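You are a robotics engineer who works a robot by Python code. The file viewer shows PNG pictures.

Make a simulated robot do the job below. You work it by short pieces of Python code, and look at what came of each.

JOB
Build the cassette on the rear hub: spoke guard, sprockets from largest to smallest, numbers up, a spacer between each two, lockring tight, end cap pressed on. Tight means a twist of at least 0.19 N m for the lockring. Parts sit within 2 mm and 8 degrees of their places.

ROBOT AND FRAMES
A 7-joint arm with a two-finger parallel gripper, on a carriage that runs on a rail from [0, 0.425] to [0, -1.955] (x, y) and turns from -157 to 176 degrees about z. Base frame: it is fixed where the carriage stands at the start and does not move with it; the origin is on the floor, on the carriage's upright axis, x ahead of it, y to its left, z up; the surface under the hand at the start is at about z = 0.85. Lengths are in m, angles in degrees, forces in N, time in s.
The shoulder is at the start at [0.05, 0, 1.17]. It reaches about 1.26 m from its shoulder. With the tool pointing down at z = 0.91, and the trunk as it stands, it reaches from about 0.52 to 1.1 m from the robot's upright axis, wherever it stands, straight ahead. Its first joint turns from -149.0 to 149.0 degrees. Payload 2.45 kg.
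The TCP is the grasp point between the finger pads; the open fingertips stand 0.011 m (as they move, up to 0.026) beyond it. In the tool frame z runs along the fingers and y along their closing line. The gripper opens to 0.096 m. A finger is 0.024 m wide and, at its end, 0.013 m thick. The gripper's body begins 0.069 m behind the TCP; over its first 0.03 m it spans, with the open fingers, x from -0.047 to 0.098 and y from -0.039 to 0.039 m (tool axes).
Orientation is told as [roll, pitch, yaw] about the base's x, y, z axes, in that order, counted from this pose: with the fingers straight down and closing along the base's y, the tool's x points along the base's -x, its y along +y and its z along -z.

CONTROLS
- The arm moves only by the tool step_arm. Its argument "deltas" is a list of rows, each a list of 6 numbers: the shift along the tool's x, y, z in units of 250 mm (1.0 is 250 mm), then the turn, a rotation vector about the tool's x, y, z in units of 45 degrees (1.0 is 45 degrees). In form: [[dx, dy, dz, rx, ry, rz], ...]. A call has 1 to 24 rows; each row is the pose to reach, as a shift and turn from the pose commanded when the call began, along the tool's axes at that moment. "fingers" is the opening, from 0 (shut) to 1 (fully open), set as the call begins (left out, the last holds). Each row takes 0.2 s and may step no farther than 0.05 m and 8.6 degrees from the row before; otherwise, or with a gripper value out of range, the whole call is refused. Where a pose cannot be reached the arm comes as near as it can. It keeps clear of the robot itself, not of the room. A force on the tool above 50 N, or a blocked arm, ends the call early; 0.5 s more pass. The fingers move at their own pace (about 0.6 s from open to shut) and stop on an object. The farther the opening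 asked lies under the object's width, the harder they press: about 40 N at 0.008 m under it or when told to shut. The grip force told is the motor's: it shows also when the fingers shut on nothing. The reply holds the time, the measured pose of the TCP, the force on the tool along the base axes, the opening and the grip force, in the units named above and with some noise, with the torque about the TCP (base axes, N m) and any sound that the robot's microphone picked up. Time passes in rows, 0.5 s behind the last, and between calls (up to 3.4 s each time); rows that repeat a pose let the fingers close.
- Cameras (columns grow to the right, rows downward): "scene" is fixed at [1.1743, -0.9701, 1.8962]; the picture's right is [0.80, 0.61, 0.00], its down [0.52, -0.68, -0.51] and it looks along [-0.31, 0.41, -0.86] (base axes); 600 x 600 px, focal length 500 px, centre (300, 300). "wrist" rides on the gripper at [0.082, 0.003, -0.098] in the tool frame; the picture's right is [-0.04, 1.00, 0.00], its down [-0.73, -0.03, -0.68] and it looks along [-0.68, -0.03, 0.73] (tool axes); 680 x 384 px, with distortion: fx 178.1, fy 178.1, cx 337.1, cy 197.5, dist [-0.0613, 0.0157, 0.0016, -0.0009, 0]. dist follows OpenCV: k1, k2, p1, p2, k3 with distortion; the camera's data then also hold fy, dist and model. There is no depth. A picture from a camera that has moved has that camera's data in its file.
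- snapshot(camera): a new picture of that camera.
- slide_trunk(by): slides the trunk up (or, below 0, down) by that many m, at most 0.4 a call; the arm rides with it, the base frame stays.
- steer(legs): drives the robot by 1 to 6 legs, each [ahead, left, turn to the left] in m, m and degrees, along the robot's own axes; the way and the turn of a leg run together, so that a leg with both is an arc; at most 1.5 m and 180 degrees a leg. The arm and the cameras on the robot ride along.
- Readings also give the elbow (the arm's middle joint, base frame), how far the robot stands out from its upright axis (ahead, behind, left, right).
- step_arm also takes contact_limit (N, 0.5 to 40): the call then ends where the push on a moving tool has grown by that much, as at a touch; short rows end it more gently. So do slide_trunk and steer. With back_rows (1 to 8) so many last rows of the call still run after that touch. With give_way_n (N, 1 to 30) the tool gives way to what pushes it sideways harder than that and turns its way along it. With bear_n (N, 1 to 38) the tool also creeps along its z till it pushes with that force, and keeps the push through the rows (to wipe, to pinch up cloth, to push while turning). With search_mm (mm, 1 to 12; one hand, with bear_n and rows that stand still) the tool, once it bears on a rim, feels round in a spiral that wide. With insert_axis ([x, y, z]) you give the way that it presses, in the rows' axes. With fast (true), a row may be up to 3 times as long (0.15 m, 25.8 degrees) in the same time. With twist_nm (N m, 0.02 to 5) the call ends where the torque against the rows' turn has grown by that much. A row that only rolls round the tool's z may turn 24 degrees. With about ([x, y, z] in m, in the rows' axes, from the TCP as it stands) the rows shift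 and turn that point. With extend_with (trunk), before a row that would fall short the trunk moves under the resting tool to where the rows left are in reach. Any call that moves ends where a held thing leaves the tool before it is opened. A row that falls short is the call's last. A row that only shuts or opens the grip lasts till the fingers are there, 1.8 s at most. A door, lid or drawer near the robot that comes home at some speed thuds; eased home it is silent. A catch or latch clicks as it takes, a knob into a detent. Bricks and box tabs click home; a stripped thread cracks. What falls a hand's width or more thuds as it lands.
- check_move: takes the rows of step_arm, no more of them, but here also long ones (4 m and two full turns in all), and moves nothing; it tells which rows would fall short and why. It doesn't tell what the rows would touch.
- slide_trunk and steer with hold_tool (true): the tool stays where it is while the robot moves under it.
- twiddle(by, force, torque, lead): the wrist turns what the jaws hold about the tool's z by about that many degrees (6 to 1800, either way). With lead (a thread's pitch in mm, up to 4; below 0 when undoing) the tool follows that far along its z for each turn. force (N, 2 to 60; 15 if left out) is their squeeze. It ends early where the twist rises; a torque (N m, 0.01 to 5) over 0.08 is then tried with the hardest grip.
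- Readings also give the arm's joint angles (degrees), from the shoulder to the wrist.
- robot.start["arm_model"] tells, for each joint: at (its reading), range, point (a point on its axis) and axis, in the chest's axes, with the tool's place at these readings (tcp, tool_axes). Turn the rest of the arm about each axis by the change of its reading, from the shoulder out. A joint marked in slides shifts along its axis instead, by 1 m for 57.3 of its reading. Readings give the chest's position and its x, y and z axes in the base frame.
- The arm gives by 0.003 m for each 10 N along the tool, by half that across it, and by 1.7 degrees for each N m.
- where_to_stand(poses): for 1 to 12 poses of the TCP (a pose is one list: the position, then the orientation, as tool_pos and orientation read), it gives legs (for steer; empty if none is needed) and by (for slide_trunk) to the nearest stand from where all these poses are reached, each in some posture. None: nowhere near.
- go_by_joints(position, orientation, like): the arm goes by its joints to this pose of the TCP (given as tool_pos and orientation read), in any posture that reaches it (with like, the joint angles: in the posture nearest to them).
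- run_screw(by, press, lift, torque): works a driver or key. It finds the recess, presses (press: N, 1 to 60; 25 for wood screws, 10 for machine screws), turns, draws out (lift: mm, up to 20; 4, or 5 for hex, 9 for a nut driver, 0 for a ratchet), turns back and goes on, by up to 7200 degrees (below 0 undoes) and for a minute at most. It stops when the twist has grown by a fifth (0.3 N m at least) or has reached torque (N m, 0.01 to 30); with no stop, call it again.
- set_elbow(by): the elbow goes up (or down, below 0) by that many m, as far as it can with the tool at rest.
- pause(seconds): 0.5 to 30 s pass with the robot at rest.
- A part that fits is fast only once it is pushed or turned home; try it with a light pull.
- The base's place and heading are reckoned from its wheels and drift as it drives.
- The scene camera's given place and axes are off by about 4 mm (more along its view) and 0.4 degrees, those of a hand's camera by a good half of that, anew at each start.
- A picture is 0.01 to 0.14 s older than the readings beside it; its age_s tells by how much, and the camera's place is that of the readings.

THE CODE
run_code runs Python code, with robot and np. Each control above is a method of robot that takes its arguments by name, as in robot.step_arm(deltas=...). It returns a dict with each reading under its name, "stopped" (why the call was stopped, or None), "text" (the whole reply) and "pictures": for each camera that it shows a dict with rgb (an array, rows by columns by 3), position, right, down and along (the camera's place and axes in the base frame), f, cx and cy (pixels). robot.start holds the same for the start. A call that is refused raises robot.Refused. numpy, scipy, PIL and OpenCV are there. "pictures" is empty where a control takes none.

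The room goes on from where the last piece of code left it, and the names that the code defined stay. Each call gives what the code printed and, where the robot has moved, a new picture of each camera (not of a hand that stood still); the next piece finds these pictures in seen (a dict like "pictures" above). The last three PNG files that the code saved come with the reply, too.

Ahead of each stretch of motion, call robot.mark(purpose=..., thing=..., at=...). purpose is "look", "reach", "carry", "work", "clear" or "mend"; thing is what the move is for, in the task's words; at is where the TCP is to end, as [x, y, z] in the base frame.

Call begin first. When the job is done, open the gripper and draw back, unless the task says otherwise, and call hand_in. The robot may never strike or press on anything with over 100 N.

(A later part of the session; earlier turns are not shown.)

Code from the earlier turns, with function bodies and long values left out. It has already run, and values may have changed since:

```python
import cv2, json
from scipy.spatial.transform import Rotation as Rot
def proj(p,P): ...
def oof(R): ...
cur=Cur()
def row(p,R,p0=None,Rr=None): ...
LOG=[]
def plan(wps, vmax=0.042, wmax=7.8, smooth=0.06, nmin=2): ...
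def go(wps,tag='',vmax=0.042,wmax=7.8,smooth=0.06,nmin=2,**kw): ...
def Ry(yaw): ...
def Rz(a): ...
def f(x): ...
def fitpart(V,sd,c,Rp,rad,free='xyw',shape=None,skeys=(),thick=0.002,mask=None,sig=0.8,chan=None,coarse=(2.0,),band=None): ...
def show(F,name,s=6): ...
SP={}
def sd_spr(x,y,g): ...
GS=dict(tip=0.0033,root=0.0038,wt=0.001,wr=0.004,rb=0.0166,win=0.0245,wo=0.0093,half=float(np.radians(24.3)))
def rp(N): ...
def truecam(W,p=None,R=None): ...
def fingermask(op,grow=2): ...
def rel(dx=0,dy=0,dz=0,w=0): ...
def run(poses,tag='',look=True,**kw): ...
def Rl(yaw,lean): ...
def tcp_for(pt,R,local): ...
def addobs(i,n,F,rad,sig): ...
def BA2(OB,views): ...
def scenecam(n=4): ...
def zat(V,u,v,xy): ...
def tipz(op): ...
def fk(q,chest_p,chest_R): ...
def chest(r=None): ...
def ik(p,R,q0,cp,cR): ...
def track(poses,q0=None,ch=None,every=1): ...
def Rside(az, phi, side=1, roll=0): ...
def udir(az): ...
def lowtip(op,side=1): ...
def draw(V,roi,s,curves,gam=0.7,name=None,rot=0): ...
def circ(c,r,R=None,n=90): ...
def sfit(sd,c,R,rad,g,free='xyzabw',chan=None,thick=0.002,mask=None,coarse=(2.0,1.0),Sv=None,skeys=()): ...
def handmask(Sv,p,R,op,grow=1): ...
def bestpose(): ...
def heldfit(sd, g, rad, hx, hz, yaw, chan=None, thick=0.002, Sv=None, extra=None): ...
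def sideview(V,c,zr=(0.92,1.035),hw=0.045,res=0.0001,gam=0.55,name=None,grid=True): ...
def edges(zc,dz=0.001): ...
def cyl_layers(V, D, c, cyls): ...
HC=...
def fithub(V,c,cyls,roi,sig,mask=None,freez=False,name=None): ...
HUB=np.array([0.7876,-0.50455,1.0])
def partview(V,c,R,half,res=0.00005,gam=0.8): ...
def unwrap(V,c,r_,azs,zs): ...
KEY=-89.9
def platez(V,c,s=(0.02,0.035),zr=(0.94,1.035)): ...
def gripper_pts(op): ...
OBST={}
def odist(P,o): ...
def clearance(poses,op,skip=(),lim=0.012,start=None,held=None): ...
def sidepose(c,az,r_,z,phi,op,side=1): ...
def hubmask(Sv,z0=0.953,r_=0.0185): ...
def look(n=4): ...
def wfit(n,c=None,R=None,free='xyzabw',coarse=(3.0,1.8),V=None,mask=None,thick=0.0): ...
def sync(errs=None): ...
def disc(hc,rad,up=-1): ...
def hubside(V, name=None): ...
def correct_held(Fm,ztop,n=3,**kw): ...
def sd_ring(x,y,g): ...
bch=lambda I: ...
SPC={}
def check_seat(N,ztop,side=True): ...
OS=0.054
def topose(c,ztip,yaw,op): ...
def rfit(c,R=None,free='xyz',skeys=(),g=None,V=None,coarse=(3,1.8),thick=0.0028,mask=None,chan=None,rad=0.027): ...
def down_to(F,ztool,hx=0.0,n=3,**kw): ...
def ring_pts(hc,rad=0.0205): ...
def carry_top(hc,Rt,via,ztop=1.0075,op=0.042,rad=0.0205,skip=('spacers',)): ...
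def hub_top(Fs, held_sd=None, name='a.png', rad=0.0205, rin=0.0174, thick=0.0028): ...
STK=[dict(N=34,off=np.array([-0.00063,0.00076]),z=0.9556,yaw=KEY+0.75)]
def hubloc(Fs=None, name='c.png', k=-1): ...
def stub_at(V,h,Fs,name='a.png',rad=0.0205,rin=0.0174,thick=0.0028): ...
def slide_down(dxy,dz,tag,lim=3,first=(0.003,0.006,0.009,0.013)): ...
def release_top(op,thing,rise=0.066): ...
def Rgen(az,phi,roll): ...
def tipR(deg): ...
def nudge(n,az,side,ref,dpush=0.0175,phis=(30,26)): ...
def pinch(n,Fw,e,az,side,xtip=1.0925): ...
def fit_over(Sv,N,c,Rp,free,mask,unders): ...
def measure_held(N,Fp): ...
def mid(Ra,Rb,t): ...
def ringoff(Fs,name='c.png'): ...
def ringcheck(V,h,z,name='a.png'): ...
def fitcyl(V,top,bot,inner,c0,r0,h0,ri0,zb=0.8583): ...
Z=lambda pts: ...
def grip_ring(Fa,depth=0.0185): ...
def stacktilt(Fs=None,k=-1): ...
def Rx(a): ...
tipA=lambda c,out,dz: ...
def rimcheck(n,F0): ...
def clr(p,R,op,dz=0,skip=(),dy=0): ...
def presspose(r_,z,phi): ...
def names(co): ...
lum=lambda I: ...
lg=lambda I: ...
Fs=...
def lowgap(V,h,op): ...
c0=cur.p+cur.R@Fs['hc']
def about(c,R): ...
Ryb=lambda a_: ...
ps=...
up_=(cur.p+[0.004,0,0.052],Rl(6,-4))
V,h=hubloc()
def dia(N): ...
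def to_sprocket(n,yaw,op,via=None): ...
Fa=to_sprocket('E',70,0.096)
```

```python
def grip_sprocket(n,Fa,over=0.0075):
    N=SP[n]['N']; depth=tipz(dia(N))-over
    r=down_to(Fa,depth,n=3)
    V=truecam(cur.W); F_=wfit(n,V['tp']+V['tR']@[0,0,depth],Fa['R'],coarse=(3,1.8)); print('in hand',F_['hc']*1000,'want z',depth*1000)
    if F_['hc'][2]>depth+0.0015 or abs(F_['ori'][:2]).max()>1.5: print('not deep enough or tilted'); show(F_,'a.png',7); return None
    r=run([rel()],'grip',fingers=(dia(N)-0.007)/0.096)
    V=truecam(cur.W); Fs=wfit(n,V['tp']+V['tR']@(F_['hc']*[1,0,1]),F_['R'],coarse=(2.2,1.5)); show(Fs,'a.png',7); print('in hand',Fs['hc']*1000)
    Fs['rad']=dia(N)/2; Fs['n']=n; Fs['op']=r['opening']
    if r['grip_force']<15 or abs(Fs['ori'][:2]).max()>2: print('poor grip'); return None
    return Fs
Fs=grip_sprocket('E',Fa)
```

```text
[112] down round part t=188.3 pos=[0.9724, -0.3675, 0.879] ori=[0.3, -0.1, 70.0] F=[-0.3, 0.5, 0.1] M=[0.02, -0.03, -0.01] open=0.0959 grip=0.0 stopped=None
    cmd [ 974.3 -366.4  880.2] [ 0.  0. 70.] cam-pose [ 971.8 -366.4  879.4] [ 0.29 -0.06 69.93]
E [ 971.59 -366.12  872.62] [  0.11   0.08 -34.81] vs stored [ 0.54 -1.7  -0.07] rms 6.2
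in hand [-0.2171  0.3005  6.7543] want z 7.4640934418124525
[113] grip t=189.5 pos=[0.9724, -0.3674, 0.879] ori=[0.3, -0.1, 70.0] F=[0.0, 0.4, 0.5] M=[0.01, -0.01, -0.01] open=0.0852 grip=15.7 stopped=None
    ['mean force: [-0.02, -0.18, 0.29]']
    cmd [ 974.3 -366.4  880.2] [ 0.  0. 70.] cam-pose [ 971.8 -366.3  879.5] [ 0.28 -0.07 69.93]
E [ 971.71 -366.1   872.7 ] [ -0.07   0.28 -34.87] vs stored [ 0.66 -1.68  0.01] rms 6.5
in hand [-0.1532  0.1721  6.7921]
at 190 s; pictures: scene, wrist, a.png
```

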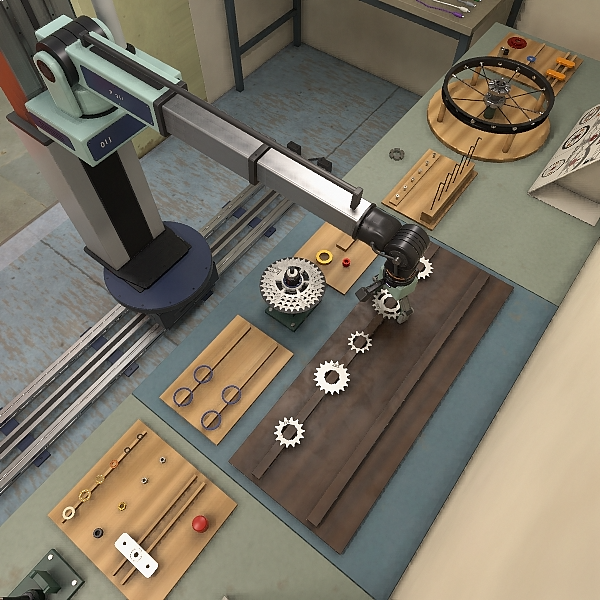

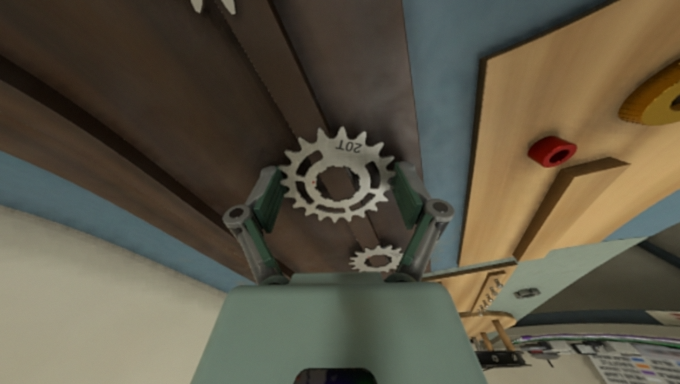

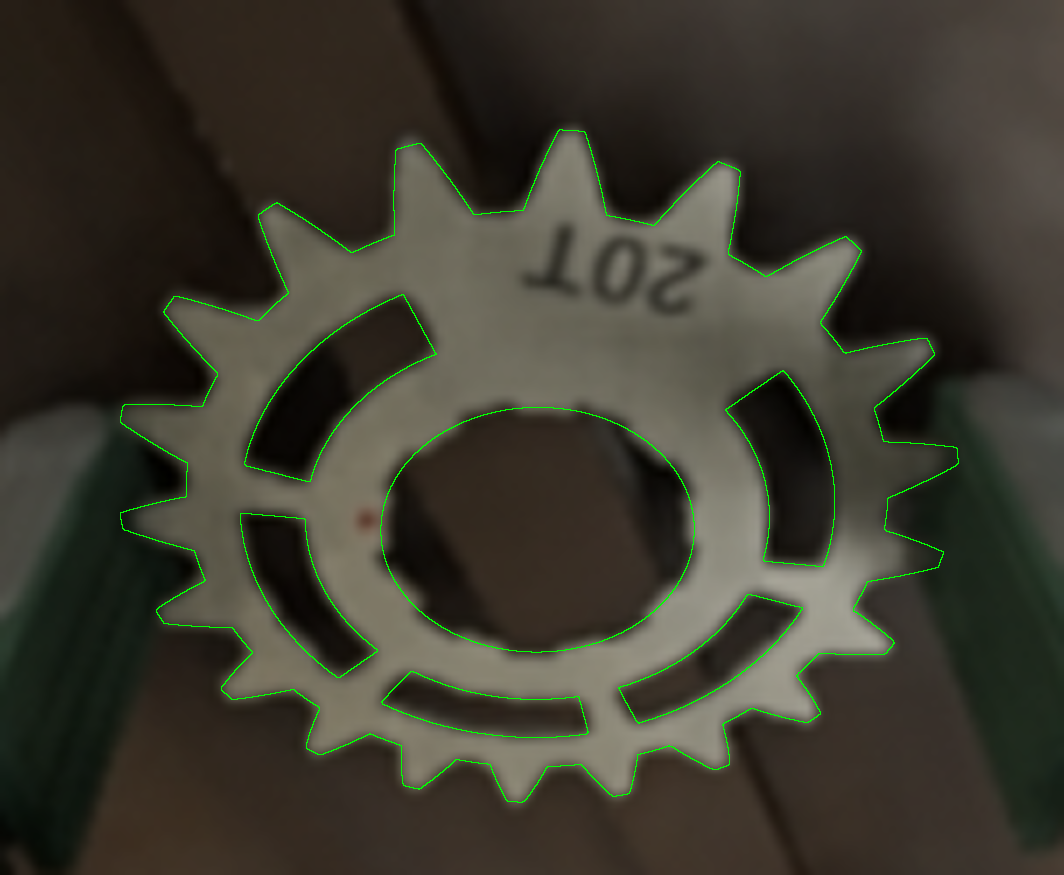

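```python
def carry_sprocket(Fs,ztop=1.0055):
    OBST.pop(Fs['n'],None); N=SP[Fs['n']]['N']; dw=(KEY-Fs['ori'][2]+180)%360-180
    yaw=oof(Fs['V']['tR'])[2]+dw; Rt=Ry(yaw); u=np.r_[(HUB-cur.p)[:2],0]; u/=np.linalg.norm(u)
    ps,ph=carry_top(Fs['hc'],Rt,[(cur.p+[0,0,0.03],mid(cur.R,Rt,0.04)),(cur.p+u*0.04+[0,0,0.135],mid(cur.R,Rt,0.5))],ztop=ztop,op=Fs['op'],rad=Fs['rad'],skip=()); print('yaw',yaw,len(ps),'rows')
    t=robot.check_move(deltas=[row(p,R) for p,R in ps])['text']; print(t)
    if t!='every row is in reach': return None
    robot.mark(purpose='carry',thing='sprocket (%d teeth)'%N,at=list(ph-[0,0,ztop-STK[-1]['z']-0.007]))
    return run(ps,'%dT over hub'%N)
def sproff(Fs,stub=True):
    N=SP[Fs['n']]['N']; V,h=hubloc(Fs); c=V['tp']+V['tR']@Fs['hc']; Rp=V['tR']@Fs['hR']
    m=np.ones((384,680),np.uint8); cv2.fillConvexPoly(m,cv2.convexHull(proj(V,np.vstack([circ(h+[0,0,0.003],0.006),circ(h+[0,0,0.016],0.006)])).round().astype(np.int32)),0)
    F=fitpart(V,sd_spr,c,Rp,rp(N)+0.01,'xyzabw',dict(GS,N=N),(),thick=0,sig=0.9,coarse=(1.5,),mask=m*fingermask(V['opening'])); show(F,'a.png',7)
    print('held moved by',((F['c']-c)*1000).round(2),'ori',F['ori'].round(2),'rms %.1f'%F['rms'])
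    d=c-h; print('sprocket - hub',(d*1000).round(2),'yaw err %.2f'%(Rot.from_matrix(Rp).as_euler('xyz',degrees=True)[2]-KEY))
    if stub:
        uv=proj(V,circ(c,0.022)); roi=(int(uv[:,0].min()),int(uv[:,1].min()),int(uv[:,0].max()),int(uv[:,1].max())+14)
        draw(V,roi,12,[(circ(h,0.0122),(255,255,0)),(circ(h+[0,0,0.015],0.0045),(255,255,0)),(circ(h,0.0045),(255,255,0))],gam=0.6,name='b.png')
    return V,h,d
r=carry_sprocket(Fs)
V,h,d=sproff(Fs)
```

```text
clearance: {'held-railN': (np.float64(3.3), 0), 'finger-board': (np.float64(9.2), 0)}
yaw 14.9023695693771 14 rows
every row is in reach
[114] 20T over hub t=192.8 pos=[0.7861, -0.5066, 1.0143] ori=[0.0, 0.2, 14.9] F=[-0.2, 0.3, -1.0] M=[-0.01, 0.02, -0.01] open=0.0852 grip=15.7 stopped=None
    cmd [ 787.5 -504.8 1012.3] [ 0.   0.  14.9] cam-pose [ 787.5 -506.8 1012.7] [ 0.03  0.22 14.86]
stack in view [-0.42 -1.04  1.19] yaw -0.00 rms 11.5
held moved by [-0.06 -0.01  0.16] ori [ -0.1   -0.21 -90.  ] rms 10.4
sprocket - hub [ 0.35 -1.03  4.71] yaw err -0.04
at 193 s; pictures: scene, wrist, c.png, a.png, b.png
```

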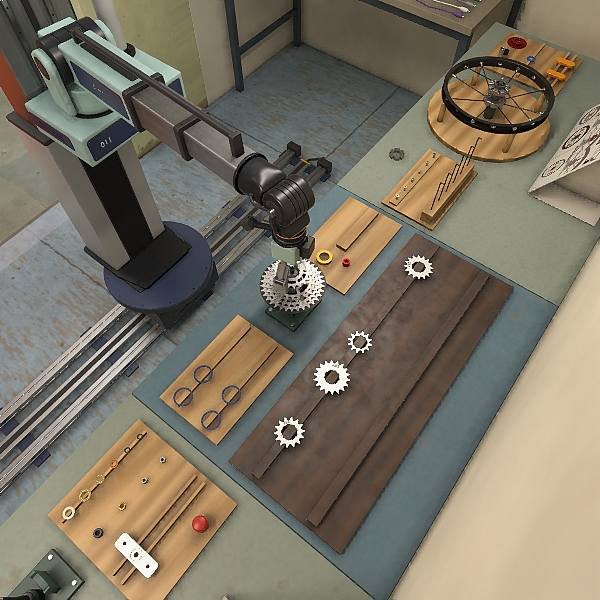

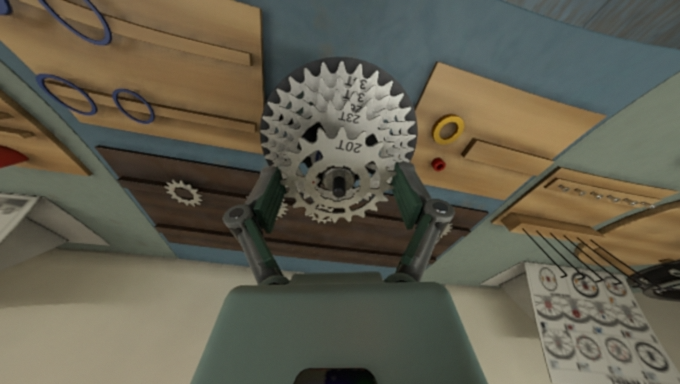

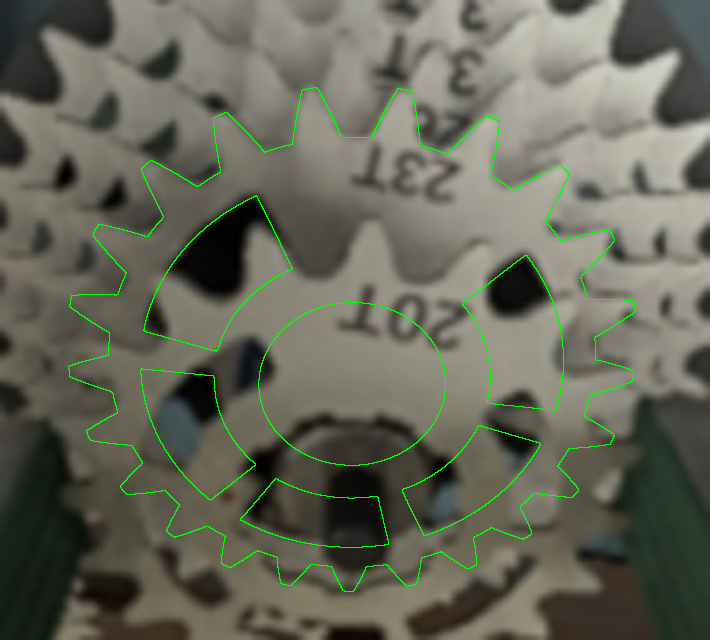

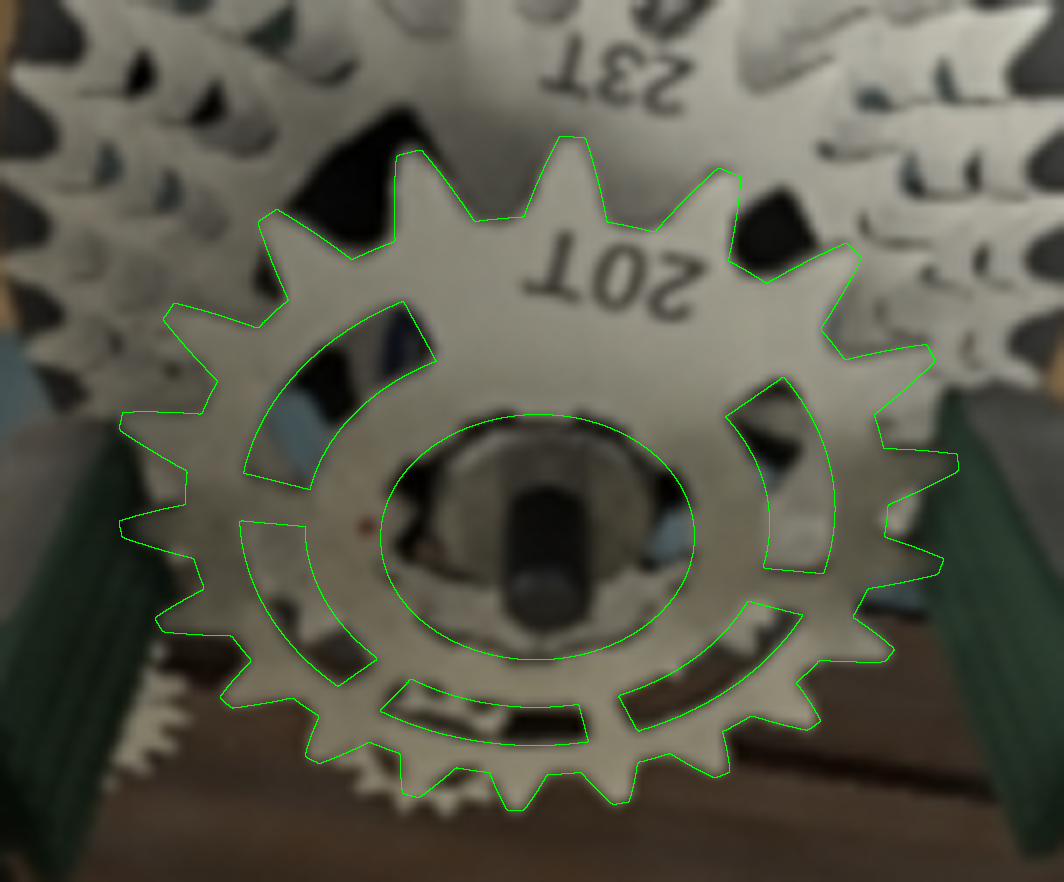

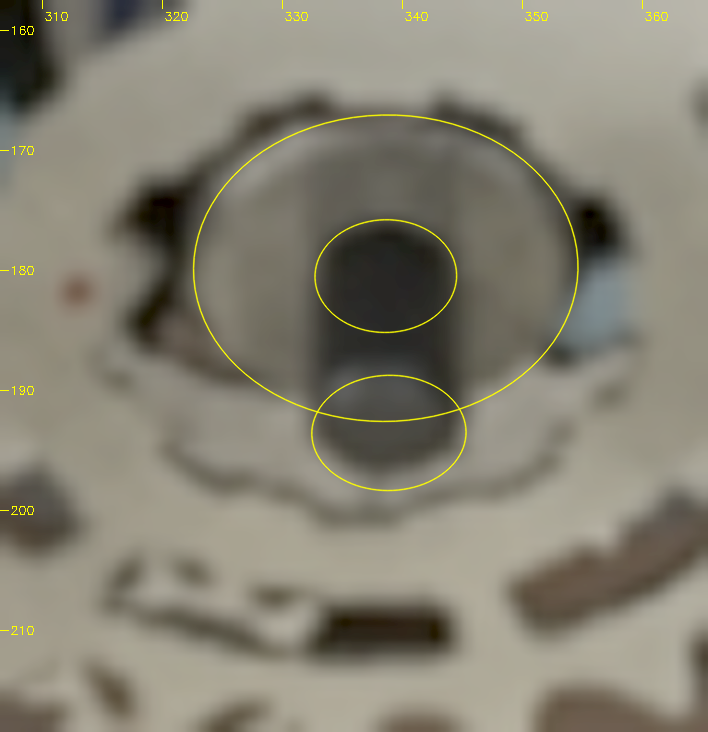

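```python
gap=lowgap(V,h,Fs['op']); print(gap)
r=slide_down(np.array([-0.0003,0.0003]),gap-0.0003,'20T down',lim=5,first=(0.003,0.007,0.010,0.013))
V,h,d=sproff(Fs); print('gap',lowgap(V,h,Fs['op']))
```

```text
0.025654372129285674
[115] 20T down t=194.6 pos=[0.7871, -0.5058, 0.9861] ori=[0.1, 0.2, 15.0] F=[-0.8, 3.0, -0.4] M=[0.07, 0.0, -0.02] open=0.0852 grip=15.8 stopped=None
    cmd [ 787.2 -504.5  986.9] [ 0.   0.  14.9] cam-pose [ 785.9 -505.8  986.6] [ 0.07  0.18 14.82]
stack in view [-2.18 -0.18  1.69] yaw 0.47 rms 14.0
held moved by [ 0.08 -0.01  0.22] ori [  0.34  -0.11 -90.13] rms 10.0
sprocket - hub [  0.58  -0.85 -21.84] yaw err -0.08
gap -0.000925502126546518
at 195 s; pictures: scene, wrist, c.png, a.png, b.png
```

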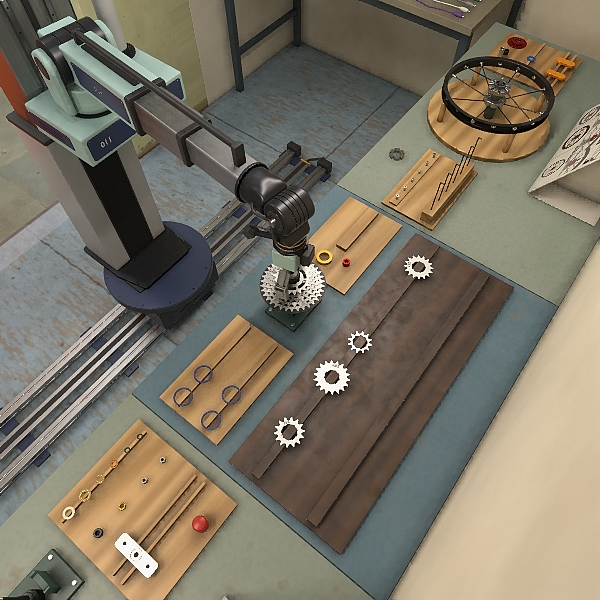

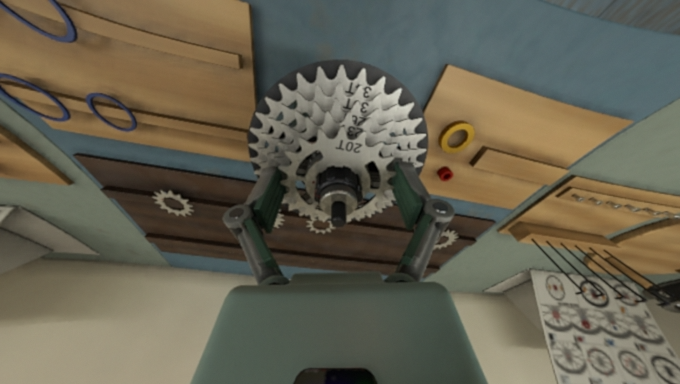

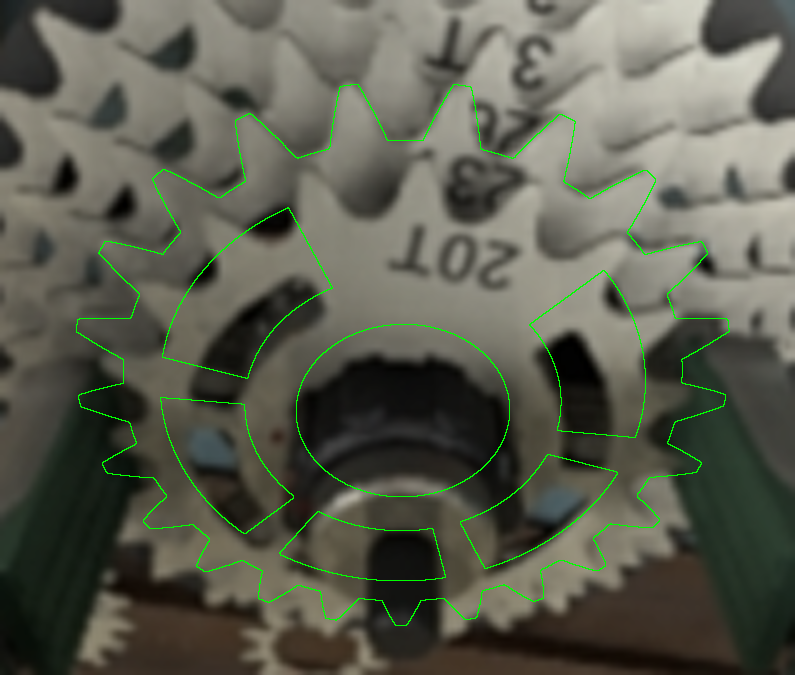

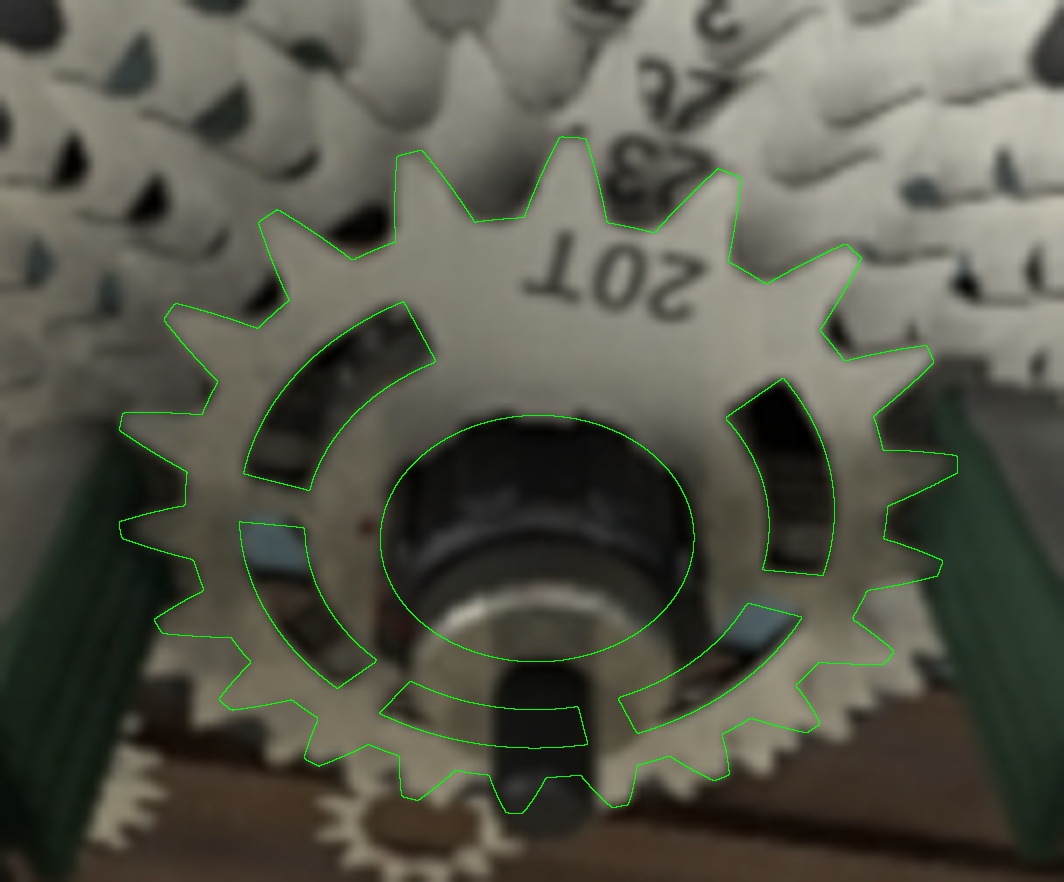

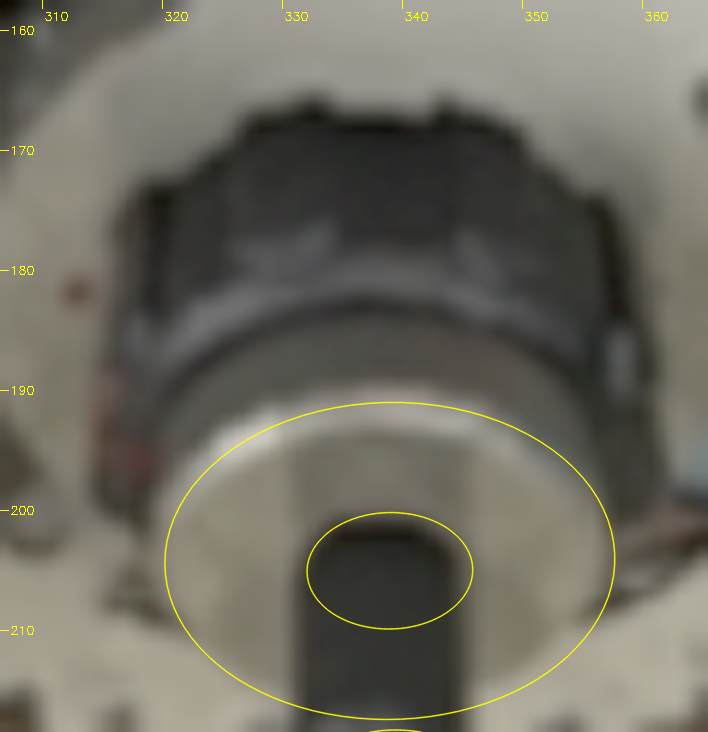

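```python
def seat_top(N,z):
    STK.append(dict(N=N,off=np.zeros(2),z=z,yaw=KEY)); OBST['stack%d'%len(STK)]=('c',HUB[:2],dia(N)/2,z-0.005,z+0.0002)
    F1=stacktilt(); F0=stacktilt(k=-2); show(F1,'a.png',8); dd=F1['c']-F0['c']
    STK[-1]['yaw']=F1['ori'][2]; print('step from the one below',(dd*1000).round(2))
    Fsc=check_seat(N,z,side=False) if False else None
    return F1,F0
r=release_top(0.096,'sprocket (20 teeth)',rise=0.052)
F1,F0=seat_top(20,0.9745)
```

```text
[116] release t=195.2 pos=[0.7876, -0.5079, 0.984] ori=[0.1, 0.1, 14.9] F=[0.1, 0.1, -0.1] M=[0.0, 0.0, 0.0] open=0.0962 grip=0.0 stopped=None
    ['mean force: [-0.71, 1.54, 0.23]']
    cmd [ 787.2 -504.5  986.9] [ 0.   0.  14.9] cam-pose [ 787.  -506.6  986.4] [ 0.14  0.13 14.8 ]
[117] rise t=196.4 pos=[0.7867, -0.5068, 1.0384] ori=[0.1, 0.2, 14.9] F=[-0.4, 0.4, 0.0] M=[0.02, 0.03, 0.0] open=0.0962 grip=0.0 stopped=None
    cmd [ 787.2 -504.5 1038.9] [ 0.   0.  14.9] cam-pose [ 787.3 -506.1 1038. ] [ 0.07  0.16 14.93]
20 free fit [-1.24 -0.13 -0.14] [ -0.87  -0.15 -90.01] rms 8.6
23 free fit [ 10.62   1.9  -13.43] [ 19.02  19.9  -84.38] rms 12.0
step from the one below [-12.37  -1.83  17.99]
at 196 s; pictures: scene, wrist, a.png
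```

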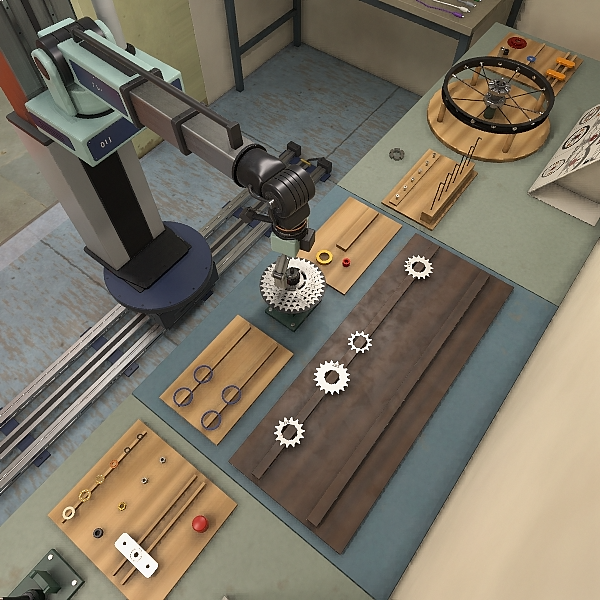

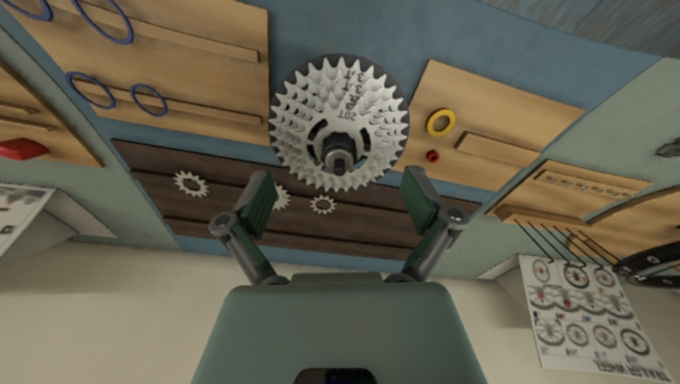

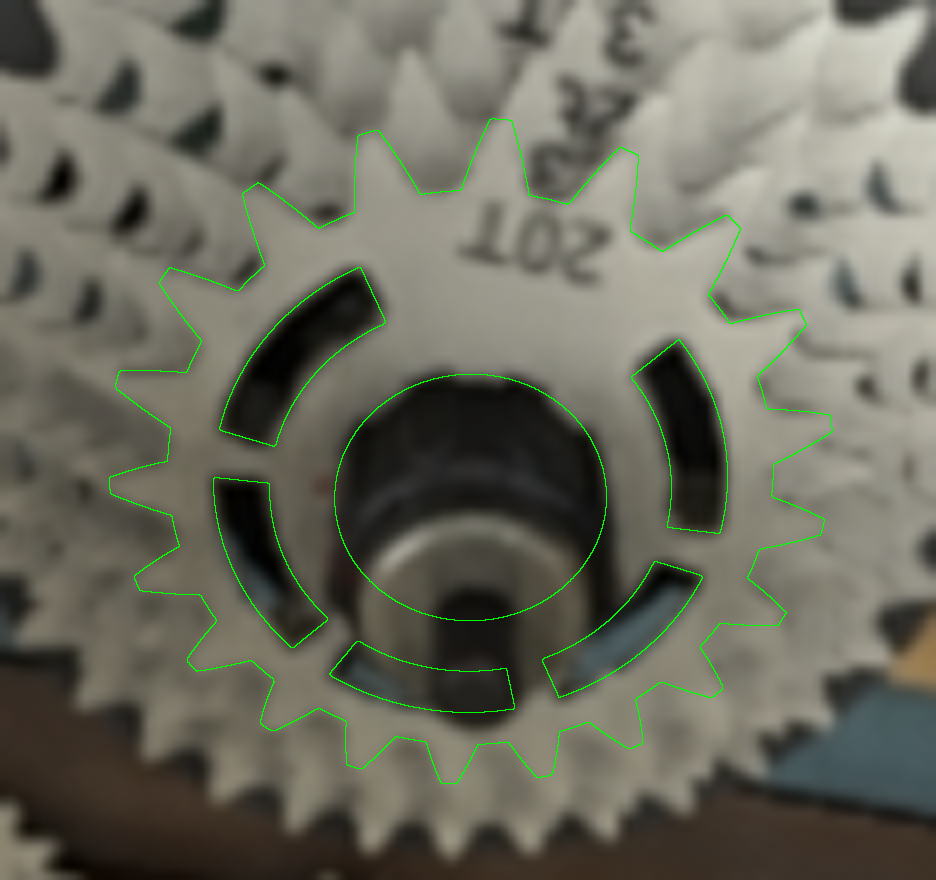

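```python
def lowfit(k=0,Fs=None,free='xyz',name=None,V=None):
    V=truecam(cur.W) if V is None else V; s=STK[k]; c=np.r_[HUB[:2]+s['off'],s['z']]
    m=np.ones((384,680),np.uint8); up=STK[k+1]
    cv2.fillConvexPoly(m,cv2.convexHull(proj(V,np.vstack([circ(np.r_[HUB[:2]+up['off'],up['z']],dia(up['N'])/2-0.0005),circ(HUB+[0,0,0.016],0.007)]+[circ(np.r_[HUB[:2],t_['z']],dia(t_['N'])/2) for t_ in STK[k+2:]])).round().astype(np.int32)),0)
    if Fs is not None: cv2.fillConvexPoly(m,cv2.convexHull(proj(V,circ(V['tp']+V['tR']@Fs['hc'],Fs.get('rad',0.0205)+0.002,V['tR']@Fs['hR'])).round().astype(np.int32)),0)
    F=fitpart(V,sd_spr,c,Rz(s['yaw']),rp(s['N'])+0.01,free,dict(GS,N=s['N']),(),thick=0,sig=0.9,coarse=(2.2,1.5),mask=m*fingermask(V['opening']))
    print(s['N'],'err',((F['c']-c)*1000).round(2),F['ori'].round(2),'rms %.1f'%F['rms'])
    if name: show(F,name,5)
    return F['c']-c
print(HC)
for i in (63,82,110,117):
    V=truecam(LOG[i]); print(i,end=' '); e34=lowfit(0,free='xyzw',V=V,name='a.png')
V=truecam(cur.W)
h2=stub_at(V,HUB+e34,dict(hc=np.array([0,0,-0.3]),hR=V['tR'].T),name='b.png'); print((h2-HUB)*1000)
```

```text
[(0.03, 0.947, 0.9495), (0.0203, 0.9495, 0.953), (0.017, 0.953, 0.991), (0.0152, 0.991, 0.9933), (0.0122, 0.9933, 1.0), (0.0045, 1.0, 1.015)]
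63 34 err [-0.13 -1.77  1.  ] [  0.     0.   -89.48] rms 8.1
82 34 err [-0.72 -2.24  1.55] [  0.     0.   -89.85] rms 7.6
110 34 err [-0.75 -0.97  1.26] [  0.     0.   -89.92] rms 8.2
117 34 err [-0.02 -0.94  0.95] [  0.     0.   -89.82] rms 7.7
[0.6657 0.2915 0.9529]
at 196 s; pictures: a.png, b.png
```

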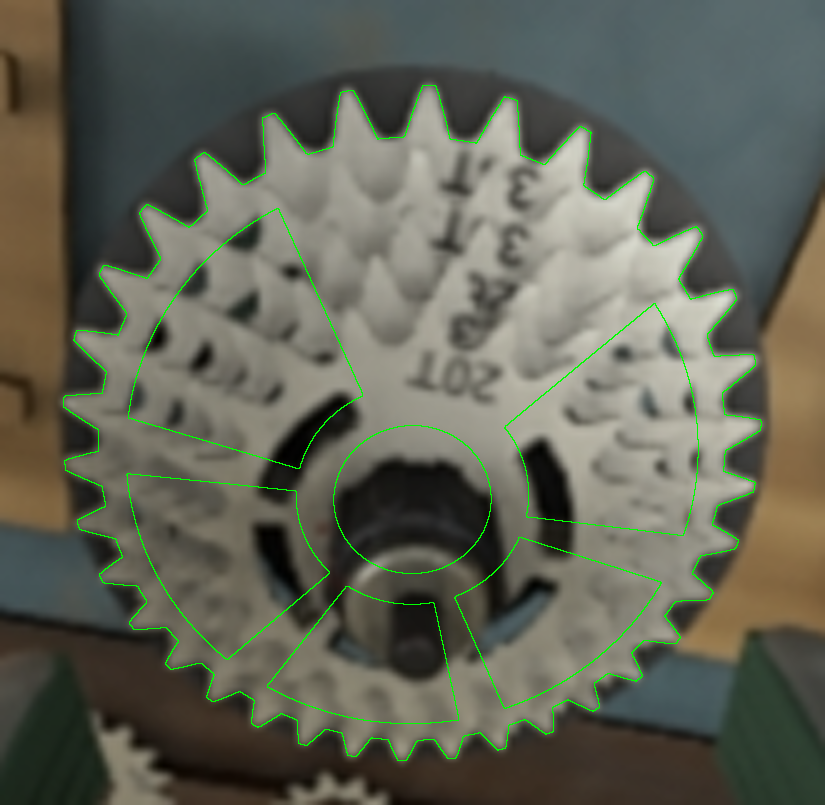

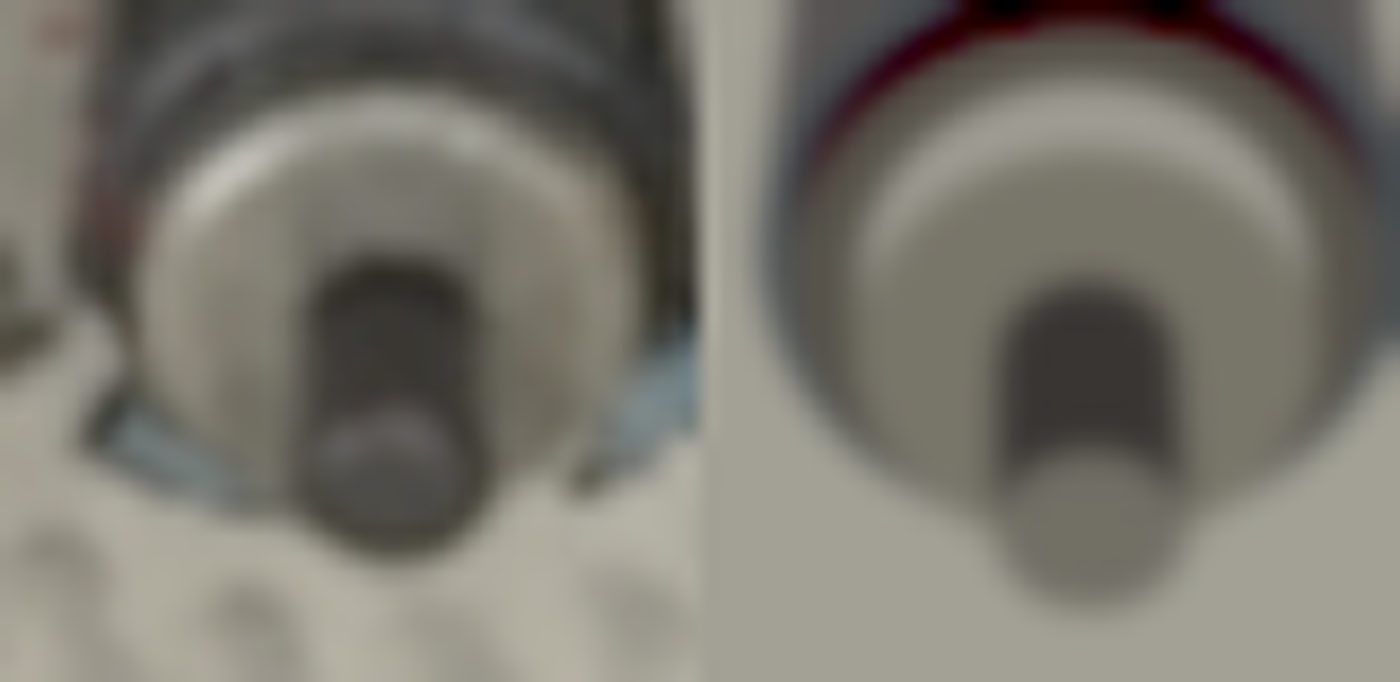

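```python
for s_ in STK: s_['off']=np.zeros(2)
STK[0]['yaw']=-89.8
for s_,z_ in zip(STK,(0.9556,0.9602,0.9646,0.9692,0.9737)): s_['z']=z_
hubloc1=hubloc
def hubloc(Fs=None,name='c.png',k=-1):
    V,h1=hubloc1(Fs,name); e0=lowfit(0,Fs,'xyz'); e1=h1-HUB
    if np.abs(e1-e0).max()>0.0013: print('   (top fit off; using the 34T)'); e1=e0
    return V,HUB+0.5*(e0+e1)
V,h=hubloc()
def to_spacer(key,yaw,via=None):
    c=SPC[key]; a=topose(c,0.888,yaw,OS); u=np.r_[(a[0]-cur.p)[:2],0]; u/=np.linalg.norm(u)
    wps=via or [(cur.p+u*0.11+[0,0,0.0],mid(cur.R,a[1],0.4)),(a[0]-u*0.012+[0,0,0.045],mid(cur.R,a[1],0.93))]
    ps=plan(wps+[a],smooth=0.05); clearance(ps,OS,lim=0.015); print(len(ps),'rows')
    t=robot.check_move(deltas=[row(p,R) for p,R in ps])['text']; print(t)
    if t!='every row is in reach': return None
    return ps,c,a
ps,c,a=to_spacer('f3',78)
```

```text
stack in view [-1.14 -0.09  0.57] yaw -0.03 rms 8.6
34 err [-0.65 -0.16  0.95] [  0.    0.  -89.8] rms 7.7
clearance: {'finger-axle': (np.float64(-0.3), 2), 'finger-spacers': (np.float64(14.0), 10), 'finger-hub': (np.float64(14.7), 2)}
11 rows
every row is in reach
at 196 s; pictures: scene, wrist, c.png
```

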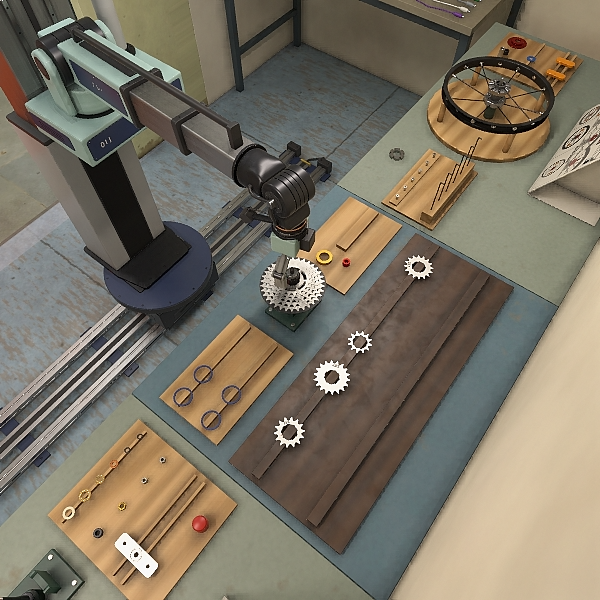

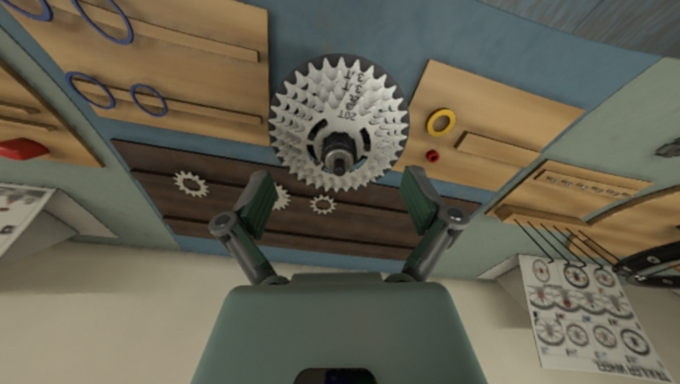

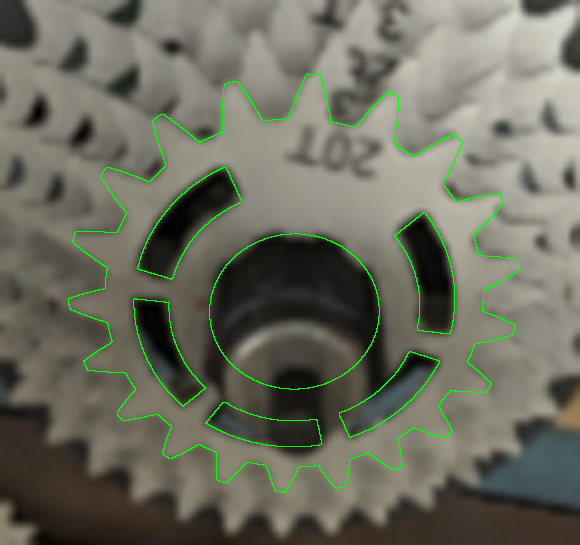

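```python
a=topose(SPC['f3'],0.888,78,OS)
ps,c,a=to_spacer('f3',78,via=[(cur.p+[0.004,-0.02,0.018],mid(cur.R,a[1],0.1)),(cur.p+[0.018,-0.12,0.005],mid(cur.R,a[1],0.45)),(a[0]+[0,0.012,0.045],mid(cur.R,a[1],0.93))])
robot.mark(purpose='reach',thing='spacer',at=list(a[0]-[0,0,0.021]))
r=run(ps,'to spacer f3',fingers=OS/0.096)
Fa=rfit(c); show(Fa,'b.png',8)
Fs=grip_ring(Fa) if Fa['rms']<4 else None
def carry_spacer(Fs,yaw):
    u=np.r_[(HUB-cur.p)[:2],0]; L=np.linalg.norm(u); u/=L
    ps,ph=carry_top(Fs['hc'],Ry(yaw),[(cur.p+[0,0,0.03],cur.R),(cur.p+u*max(0.005,L-0.17)+[0,0,0.135],mid(cur.R,Ry(yaw),0.5))],ztop=1.0035)
    robot.mark(purpose='carry',thing='spacer',at=list(ph-[0,0,1.0035-STK[-1]['z']-0.007]))
    return run(ps,'spacer over hub')
if Fs:
    r=carry_spacer(Fs,68)
    V,h,d=ringoff(Fs)
```

```text
clearance: {'finger-axle': (np.float64(10.9), 1), 'finger-spacers': (np.float64(14.0), 10)}
11 rows
every row is in reach
[118] to spacer f3 t=199.2 pos=[0.8238, -0.7652, 0.9126] ori=[0.0, -0.1, 77.9] F=[-0.3, -0.1, 1.3] M=[0.03, -0.04, 0.0] open=0.0534 grip=0.0 stopped=None
    cmd [ 823.7 -764.6  912.2] [ 0.  0. 78.] cam-pose [ 822.3 -763.2  911.4] [-0.07 -0.01 77.94]
 [ 821.98 -767.05  871.8 ] [0. 0. 0.] rms 2.67 {'ro': 20.5, 'ri': 17.4}
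   in hand [ 3.79 -0.44 39.62]
[119] down round part t=200.2 pos=[0.8222, -0.7689, 0.8916] ori=[0.1, 0.0, 77.8] F=[0.1, 0.3, -0.1] M=[0.01, -0.02, 0.03] open=0.0534 grip=0.1 stopped=None
    cmd [ 823.3 -768.4  891.1] [ 0.  0. 78.] cam-pose [ 820.3 -768.1  892. ] [-0.14 -0.01 77.95]
 [ 821.46 -767.61  872.2 ] [0.41 0.2  0.  ] rms 2.75 {'ro': 20.5, 'ri': 17.4}
   in hand [-0.69 -0.99 19.82]
[120] grip t=201.0 pos=[0.8222, -0.7688, 0.8916] ori=[0.1, 0.0, 77.8] F=[0.6, 0.0, -0.3] M=[0.03, 0.04, -0.01] open=0.0408 grip=18.4 stopped=None
    ['mean force: [-0.18, 0.2, 0.58]']
    cmd [ 823.3 -768.4  891.1] [ 0.  0. 78.] cam-pose [ 820.2 -768.   892. ] [-0.16 -0.01 77.95]
 [ 820.27 -767.34  872.03] [0.64 0.65 0.  ] rms 2.85 {'ro': 20.5, 'ri': 17.4}
   in hand [-0.64  0.13 19.98]
clearance: {'held-hub': (np.float64(3.0), 13), 'finger-hub': (np.float64(3.4), 13), 'finger-board3': (np.float64(10.1), 0), 'held-axle': (np.float64(10.3), 9), 'finger-axle': (np.float64(10.7), 9)}
[121] spacer over hub t=204.2 pos=[0.7866, -0.5065, 1.023] ori=[0.3, 0.0, 68.2] F=[0.6, -0.1, 1.2] M=[-0.02, -0.02, 0.01] open=0.0408 grip=17.9 stopped=None
    cmd [ 787.5 -505.2 1023.5] [ 0.  0. 68.] cam-pose [ 785.8 -506.9 1023.3] [ 0.37  0.02 68.31]
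stack in view [-1.14 -2.82  1.37] yaw -0.32 rms 10.4
34 err [-0.79 -2.15  0.31] [  0.    0.  -89.8] rms 7.0
ring - hub [-0.85  0.8   2.43]
at 204 s; pictures: scene, wrist, b.png, a.png, c.png
```

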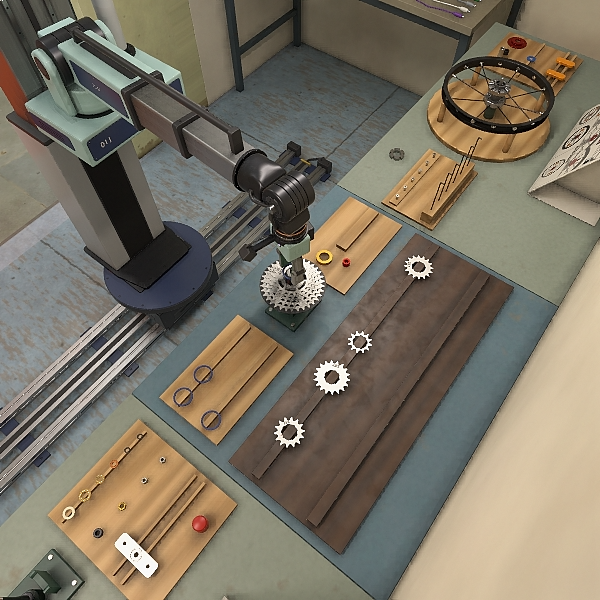

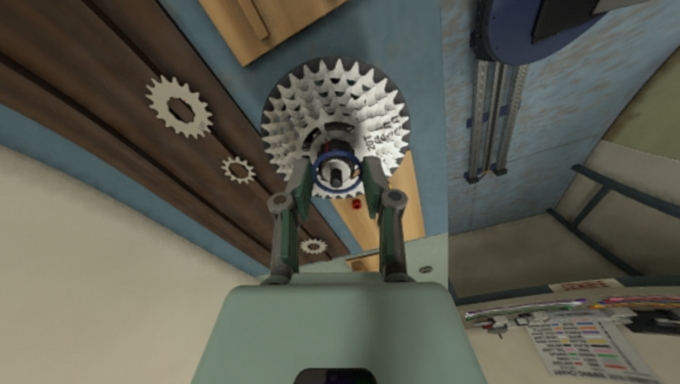

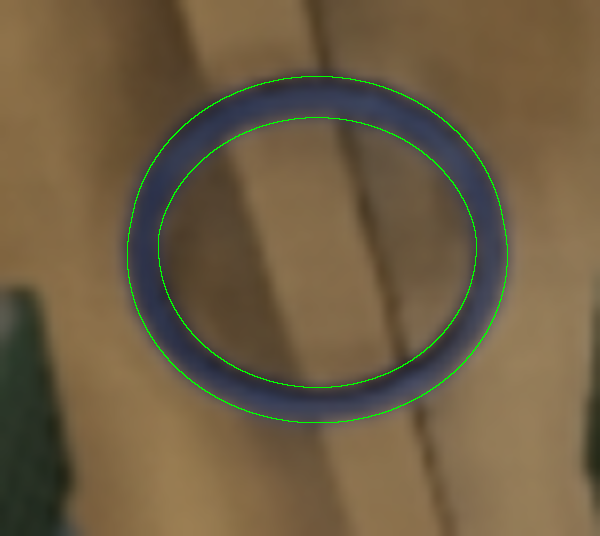

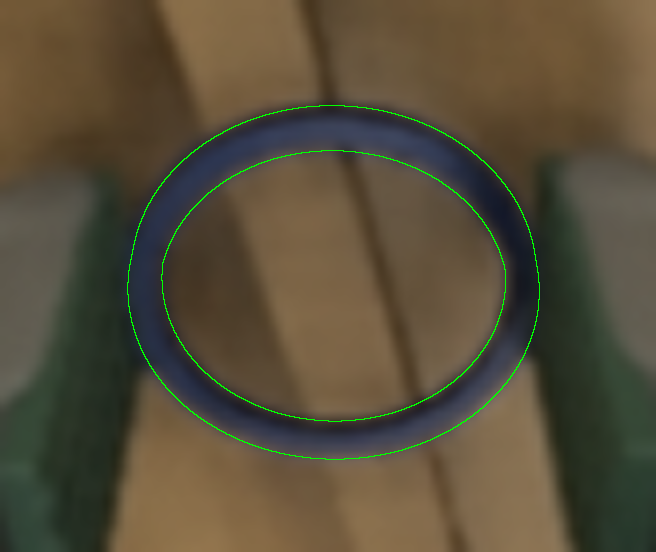

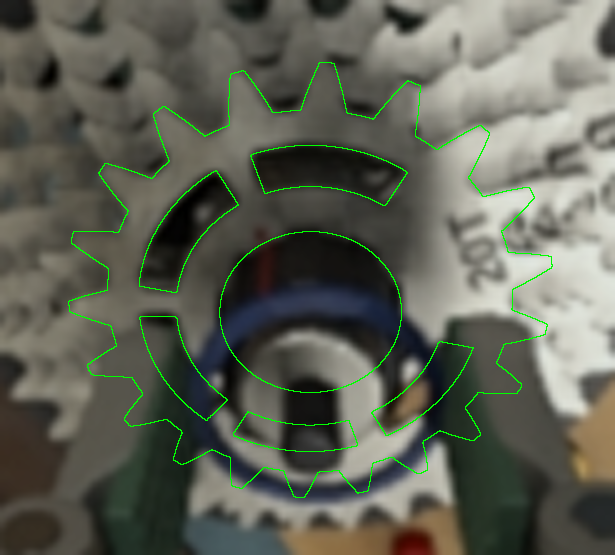

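```python
def put_spacer(Fs,V,h,dxy,over=0.0,rise=0.052):
    gap=lowgap(V,h,0.041); print('gap',gap)
    r=slide_down(np.array(dxy),gap+over,'spacer down',lim=5.5,first=(0.002,0.005,0.008,0.012))
    V,h,d=ringoff(Fs); g_=lowgap(V,h,0.041); print('gap',g_)
    draw(V,(295,130,380,220),10,[(circ(V['tp']+V['tR']@Fs['hc'],0.0205,V['tR']@Fs['hR']),(0,255,0))],gam=0.5,name='b.png')
    if g_>0.002: return False
    release_top(0.051,'spacer',rise=rise)
    V,h=hubloc(); ringcheck(V,h,STK[-1]['z']+0.0026); return True
ok=put_spacer(Fs,V,h,(0.0008,-0.0001),over=-0.0005)
```

```text
gap 0.022489972531867353
[122] spacer down t=205.9 pos=[0.7876, -0.5067, 1.0013] ori=[0.3, 0.0, 68.2] F=[-0.8, -0.2, 0.0] M=[0.0, 0.01, 0.05] open=0.0408 grip=18.0 stopped=None
    cmd [ 788.3 -505.3 1001.5] [ 0.  0. 68.] cam-pose [ 786.7 -505.8 1001.8] [ 0.33  0.04 68.33]
stack in view [-1.24 -1.77  3.36] yaw 0.03 rms 12.2
34 err [-0.4  -0.48  0.87] [  0.    0.  -89.8] rms 7.5
   (top fit off; using the 34T)
ring - hub [ -0.48  -0.06 -19.02]
gap 0.0010584986539432517
[123] release t=206.7 pos=[0.7876, -0.5067, 1.0012] ori=[0.3, 0.0, 68.2] F=[-0.5, 0.5, -0.3] M=[0.01, -0.01, 0.02] open=0.0511 grip=0.1 stopped=None
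    ['mean force: [0.29, -0.23, -0.06]']
    cmd [ 788.3 -505.3 1001.5] [ 0.  0. 68.] cam-pose [ 786.7 -505.8 1001.7] [ 0.33  0.04 68.33]
[124] rise t=207.8 pos=[0.7875, -0.5077, 1.0531] ori=[0.3, 0.0, 68.2] F=[0.2, 0.0, -0.4] M=[0.02, -0.02, 0.01] open=0.0511 grip=0.1 stopped=None
    cmd [ 788.3 -505.3 1053.5] [ 0.  0. 68.] cam-pose [ 786.6 -506.1 1053.3] [ 0.27  0.05 68.2 ]
stack in view [-0.92 -0.93 -0.13] yaw 0.00 rms 10.4
34 err [-0.79 -0.66  0.28] [  0.    0.  -89.8] rms 7.7
at 208 s; pictures: scene, wrist, b.png, c.png, a.png
```

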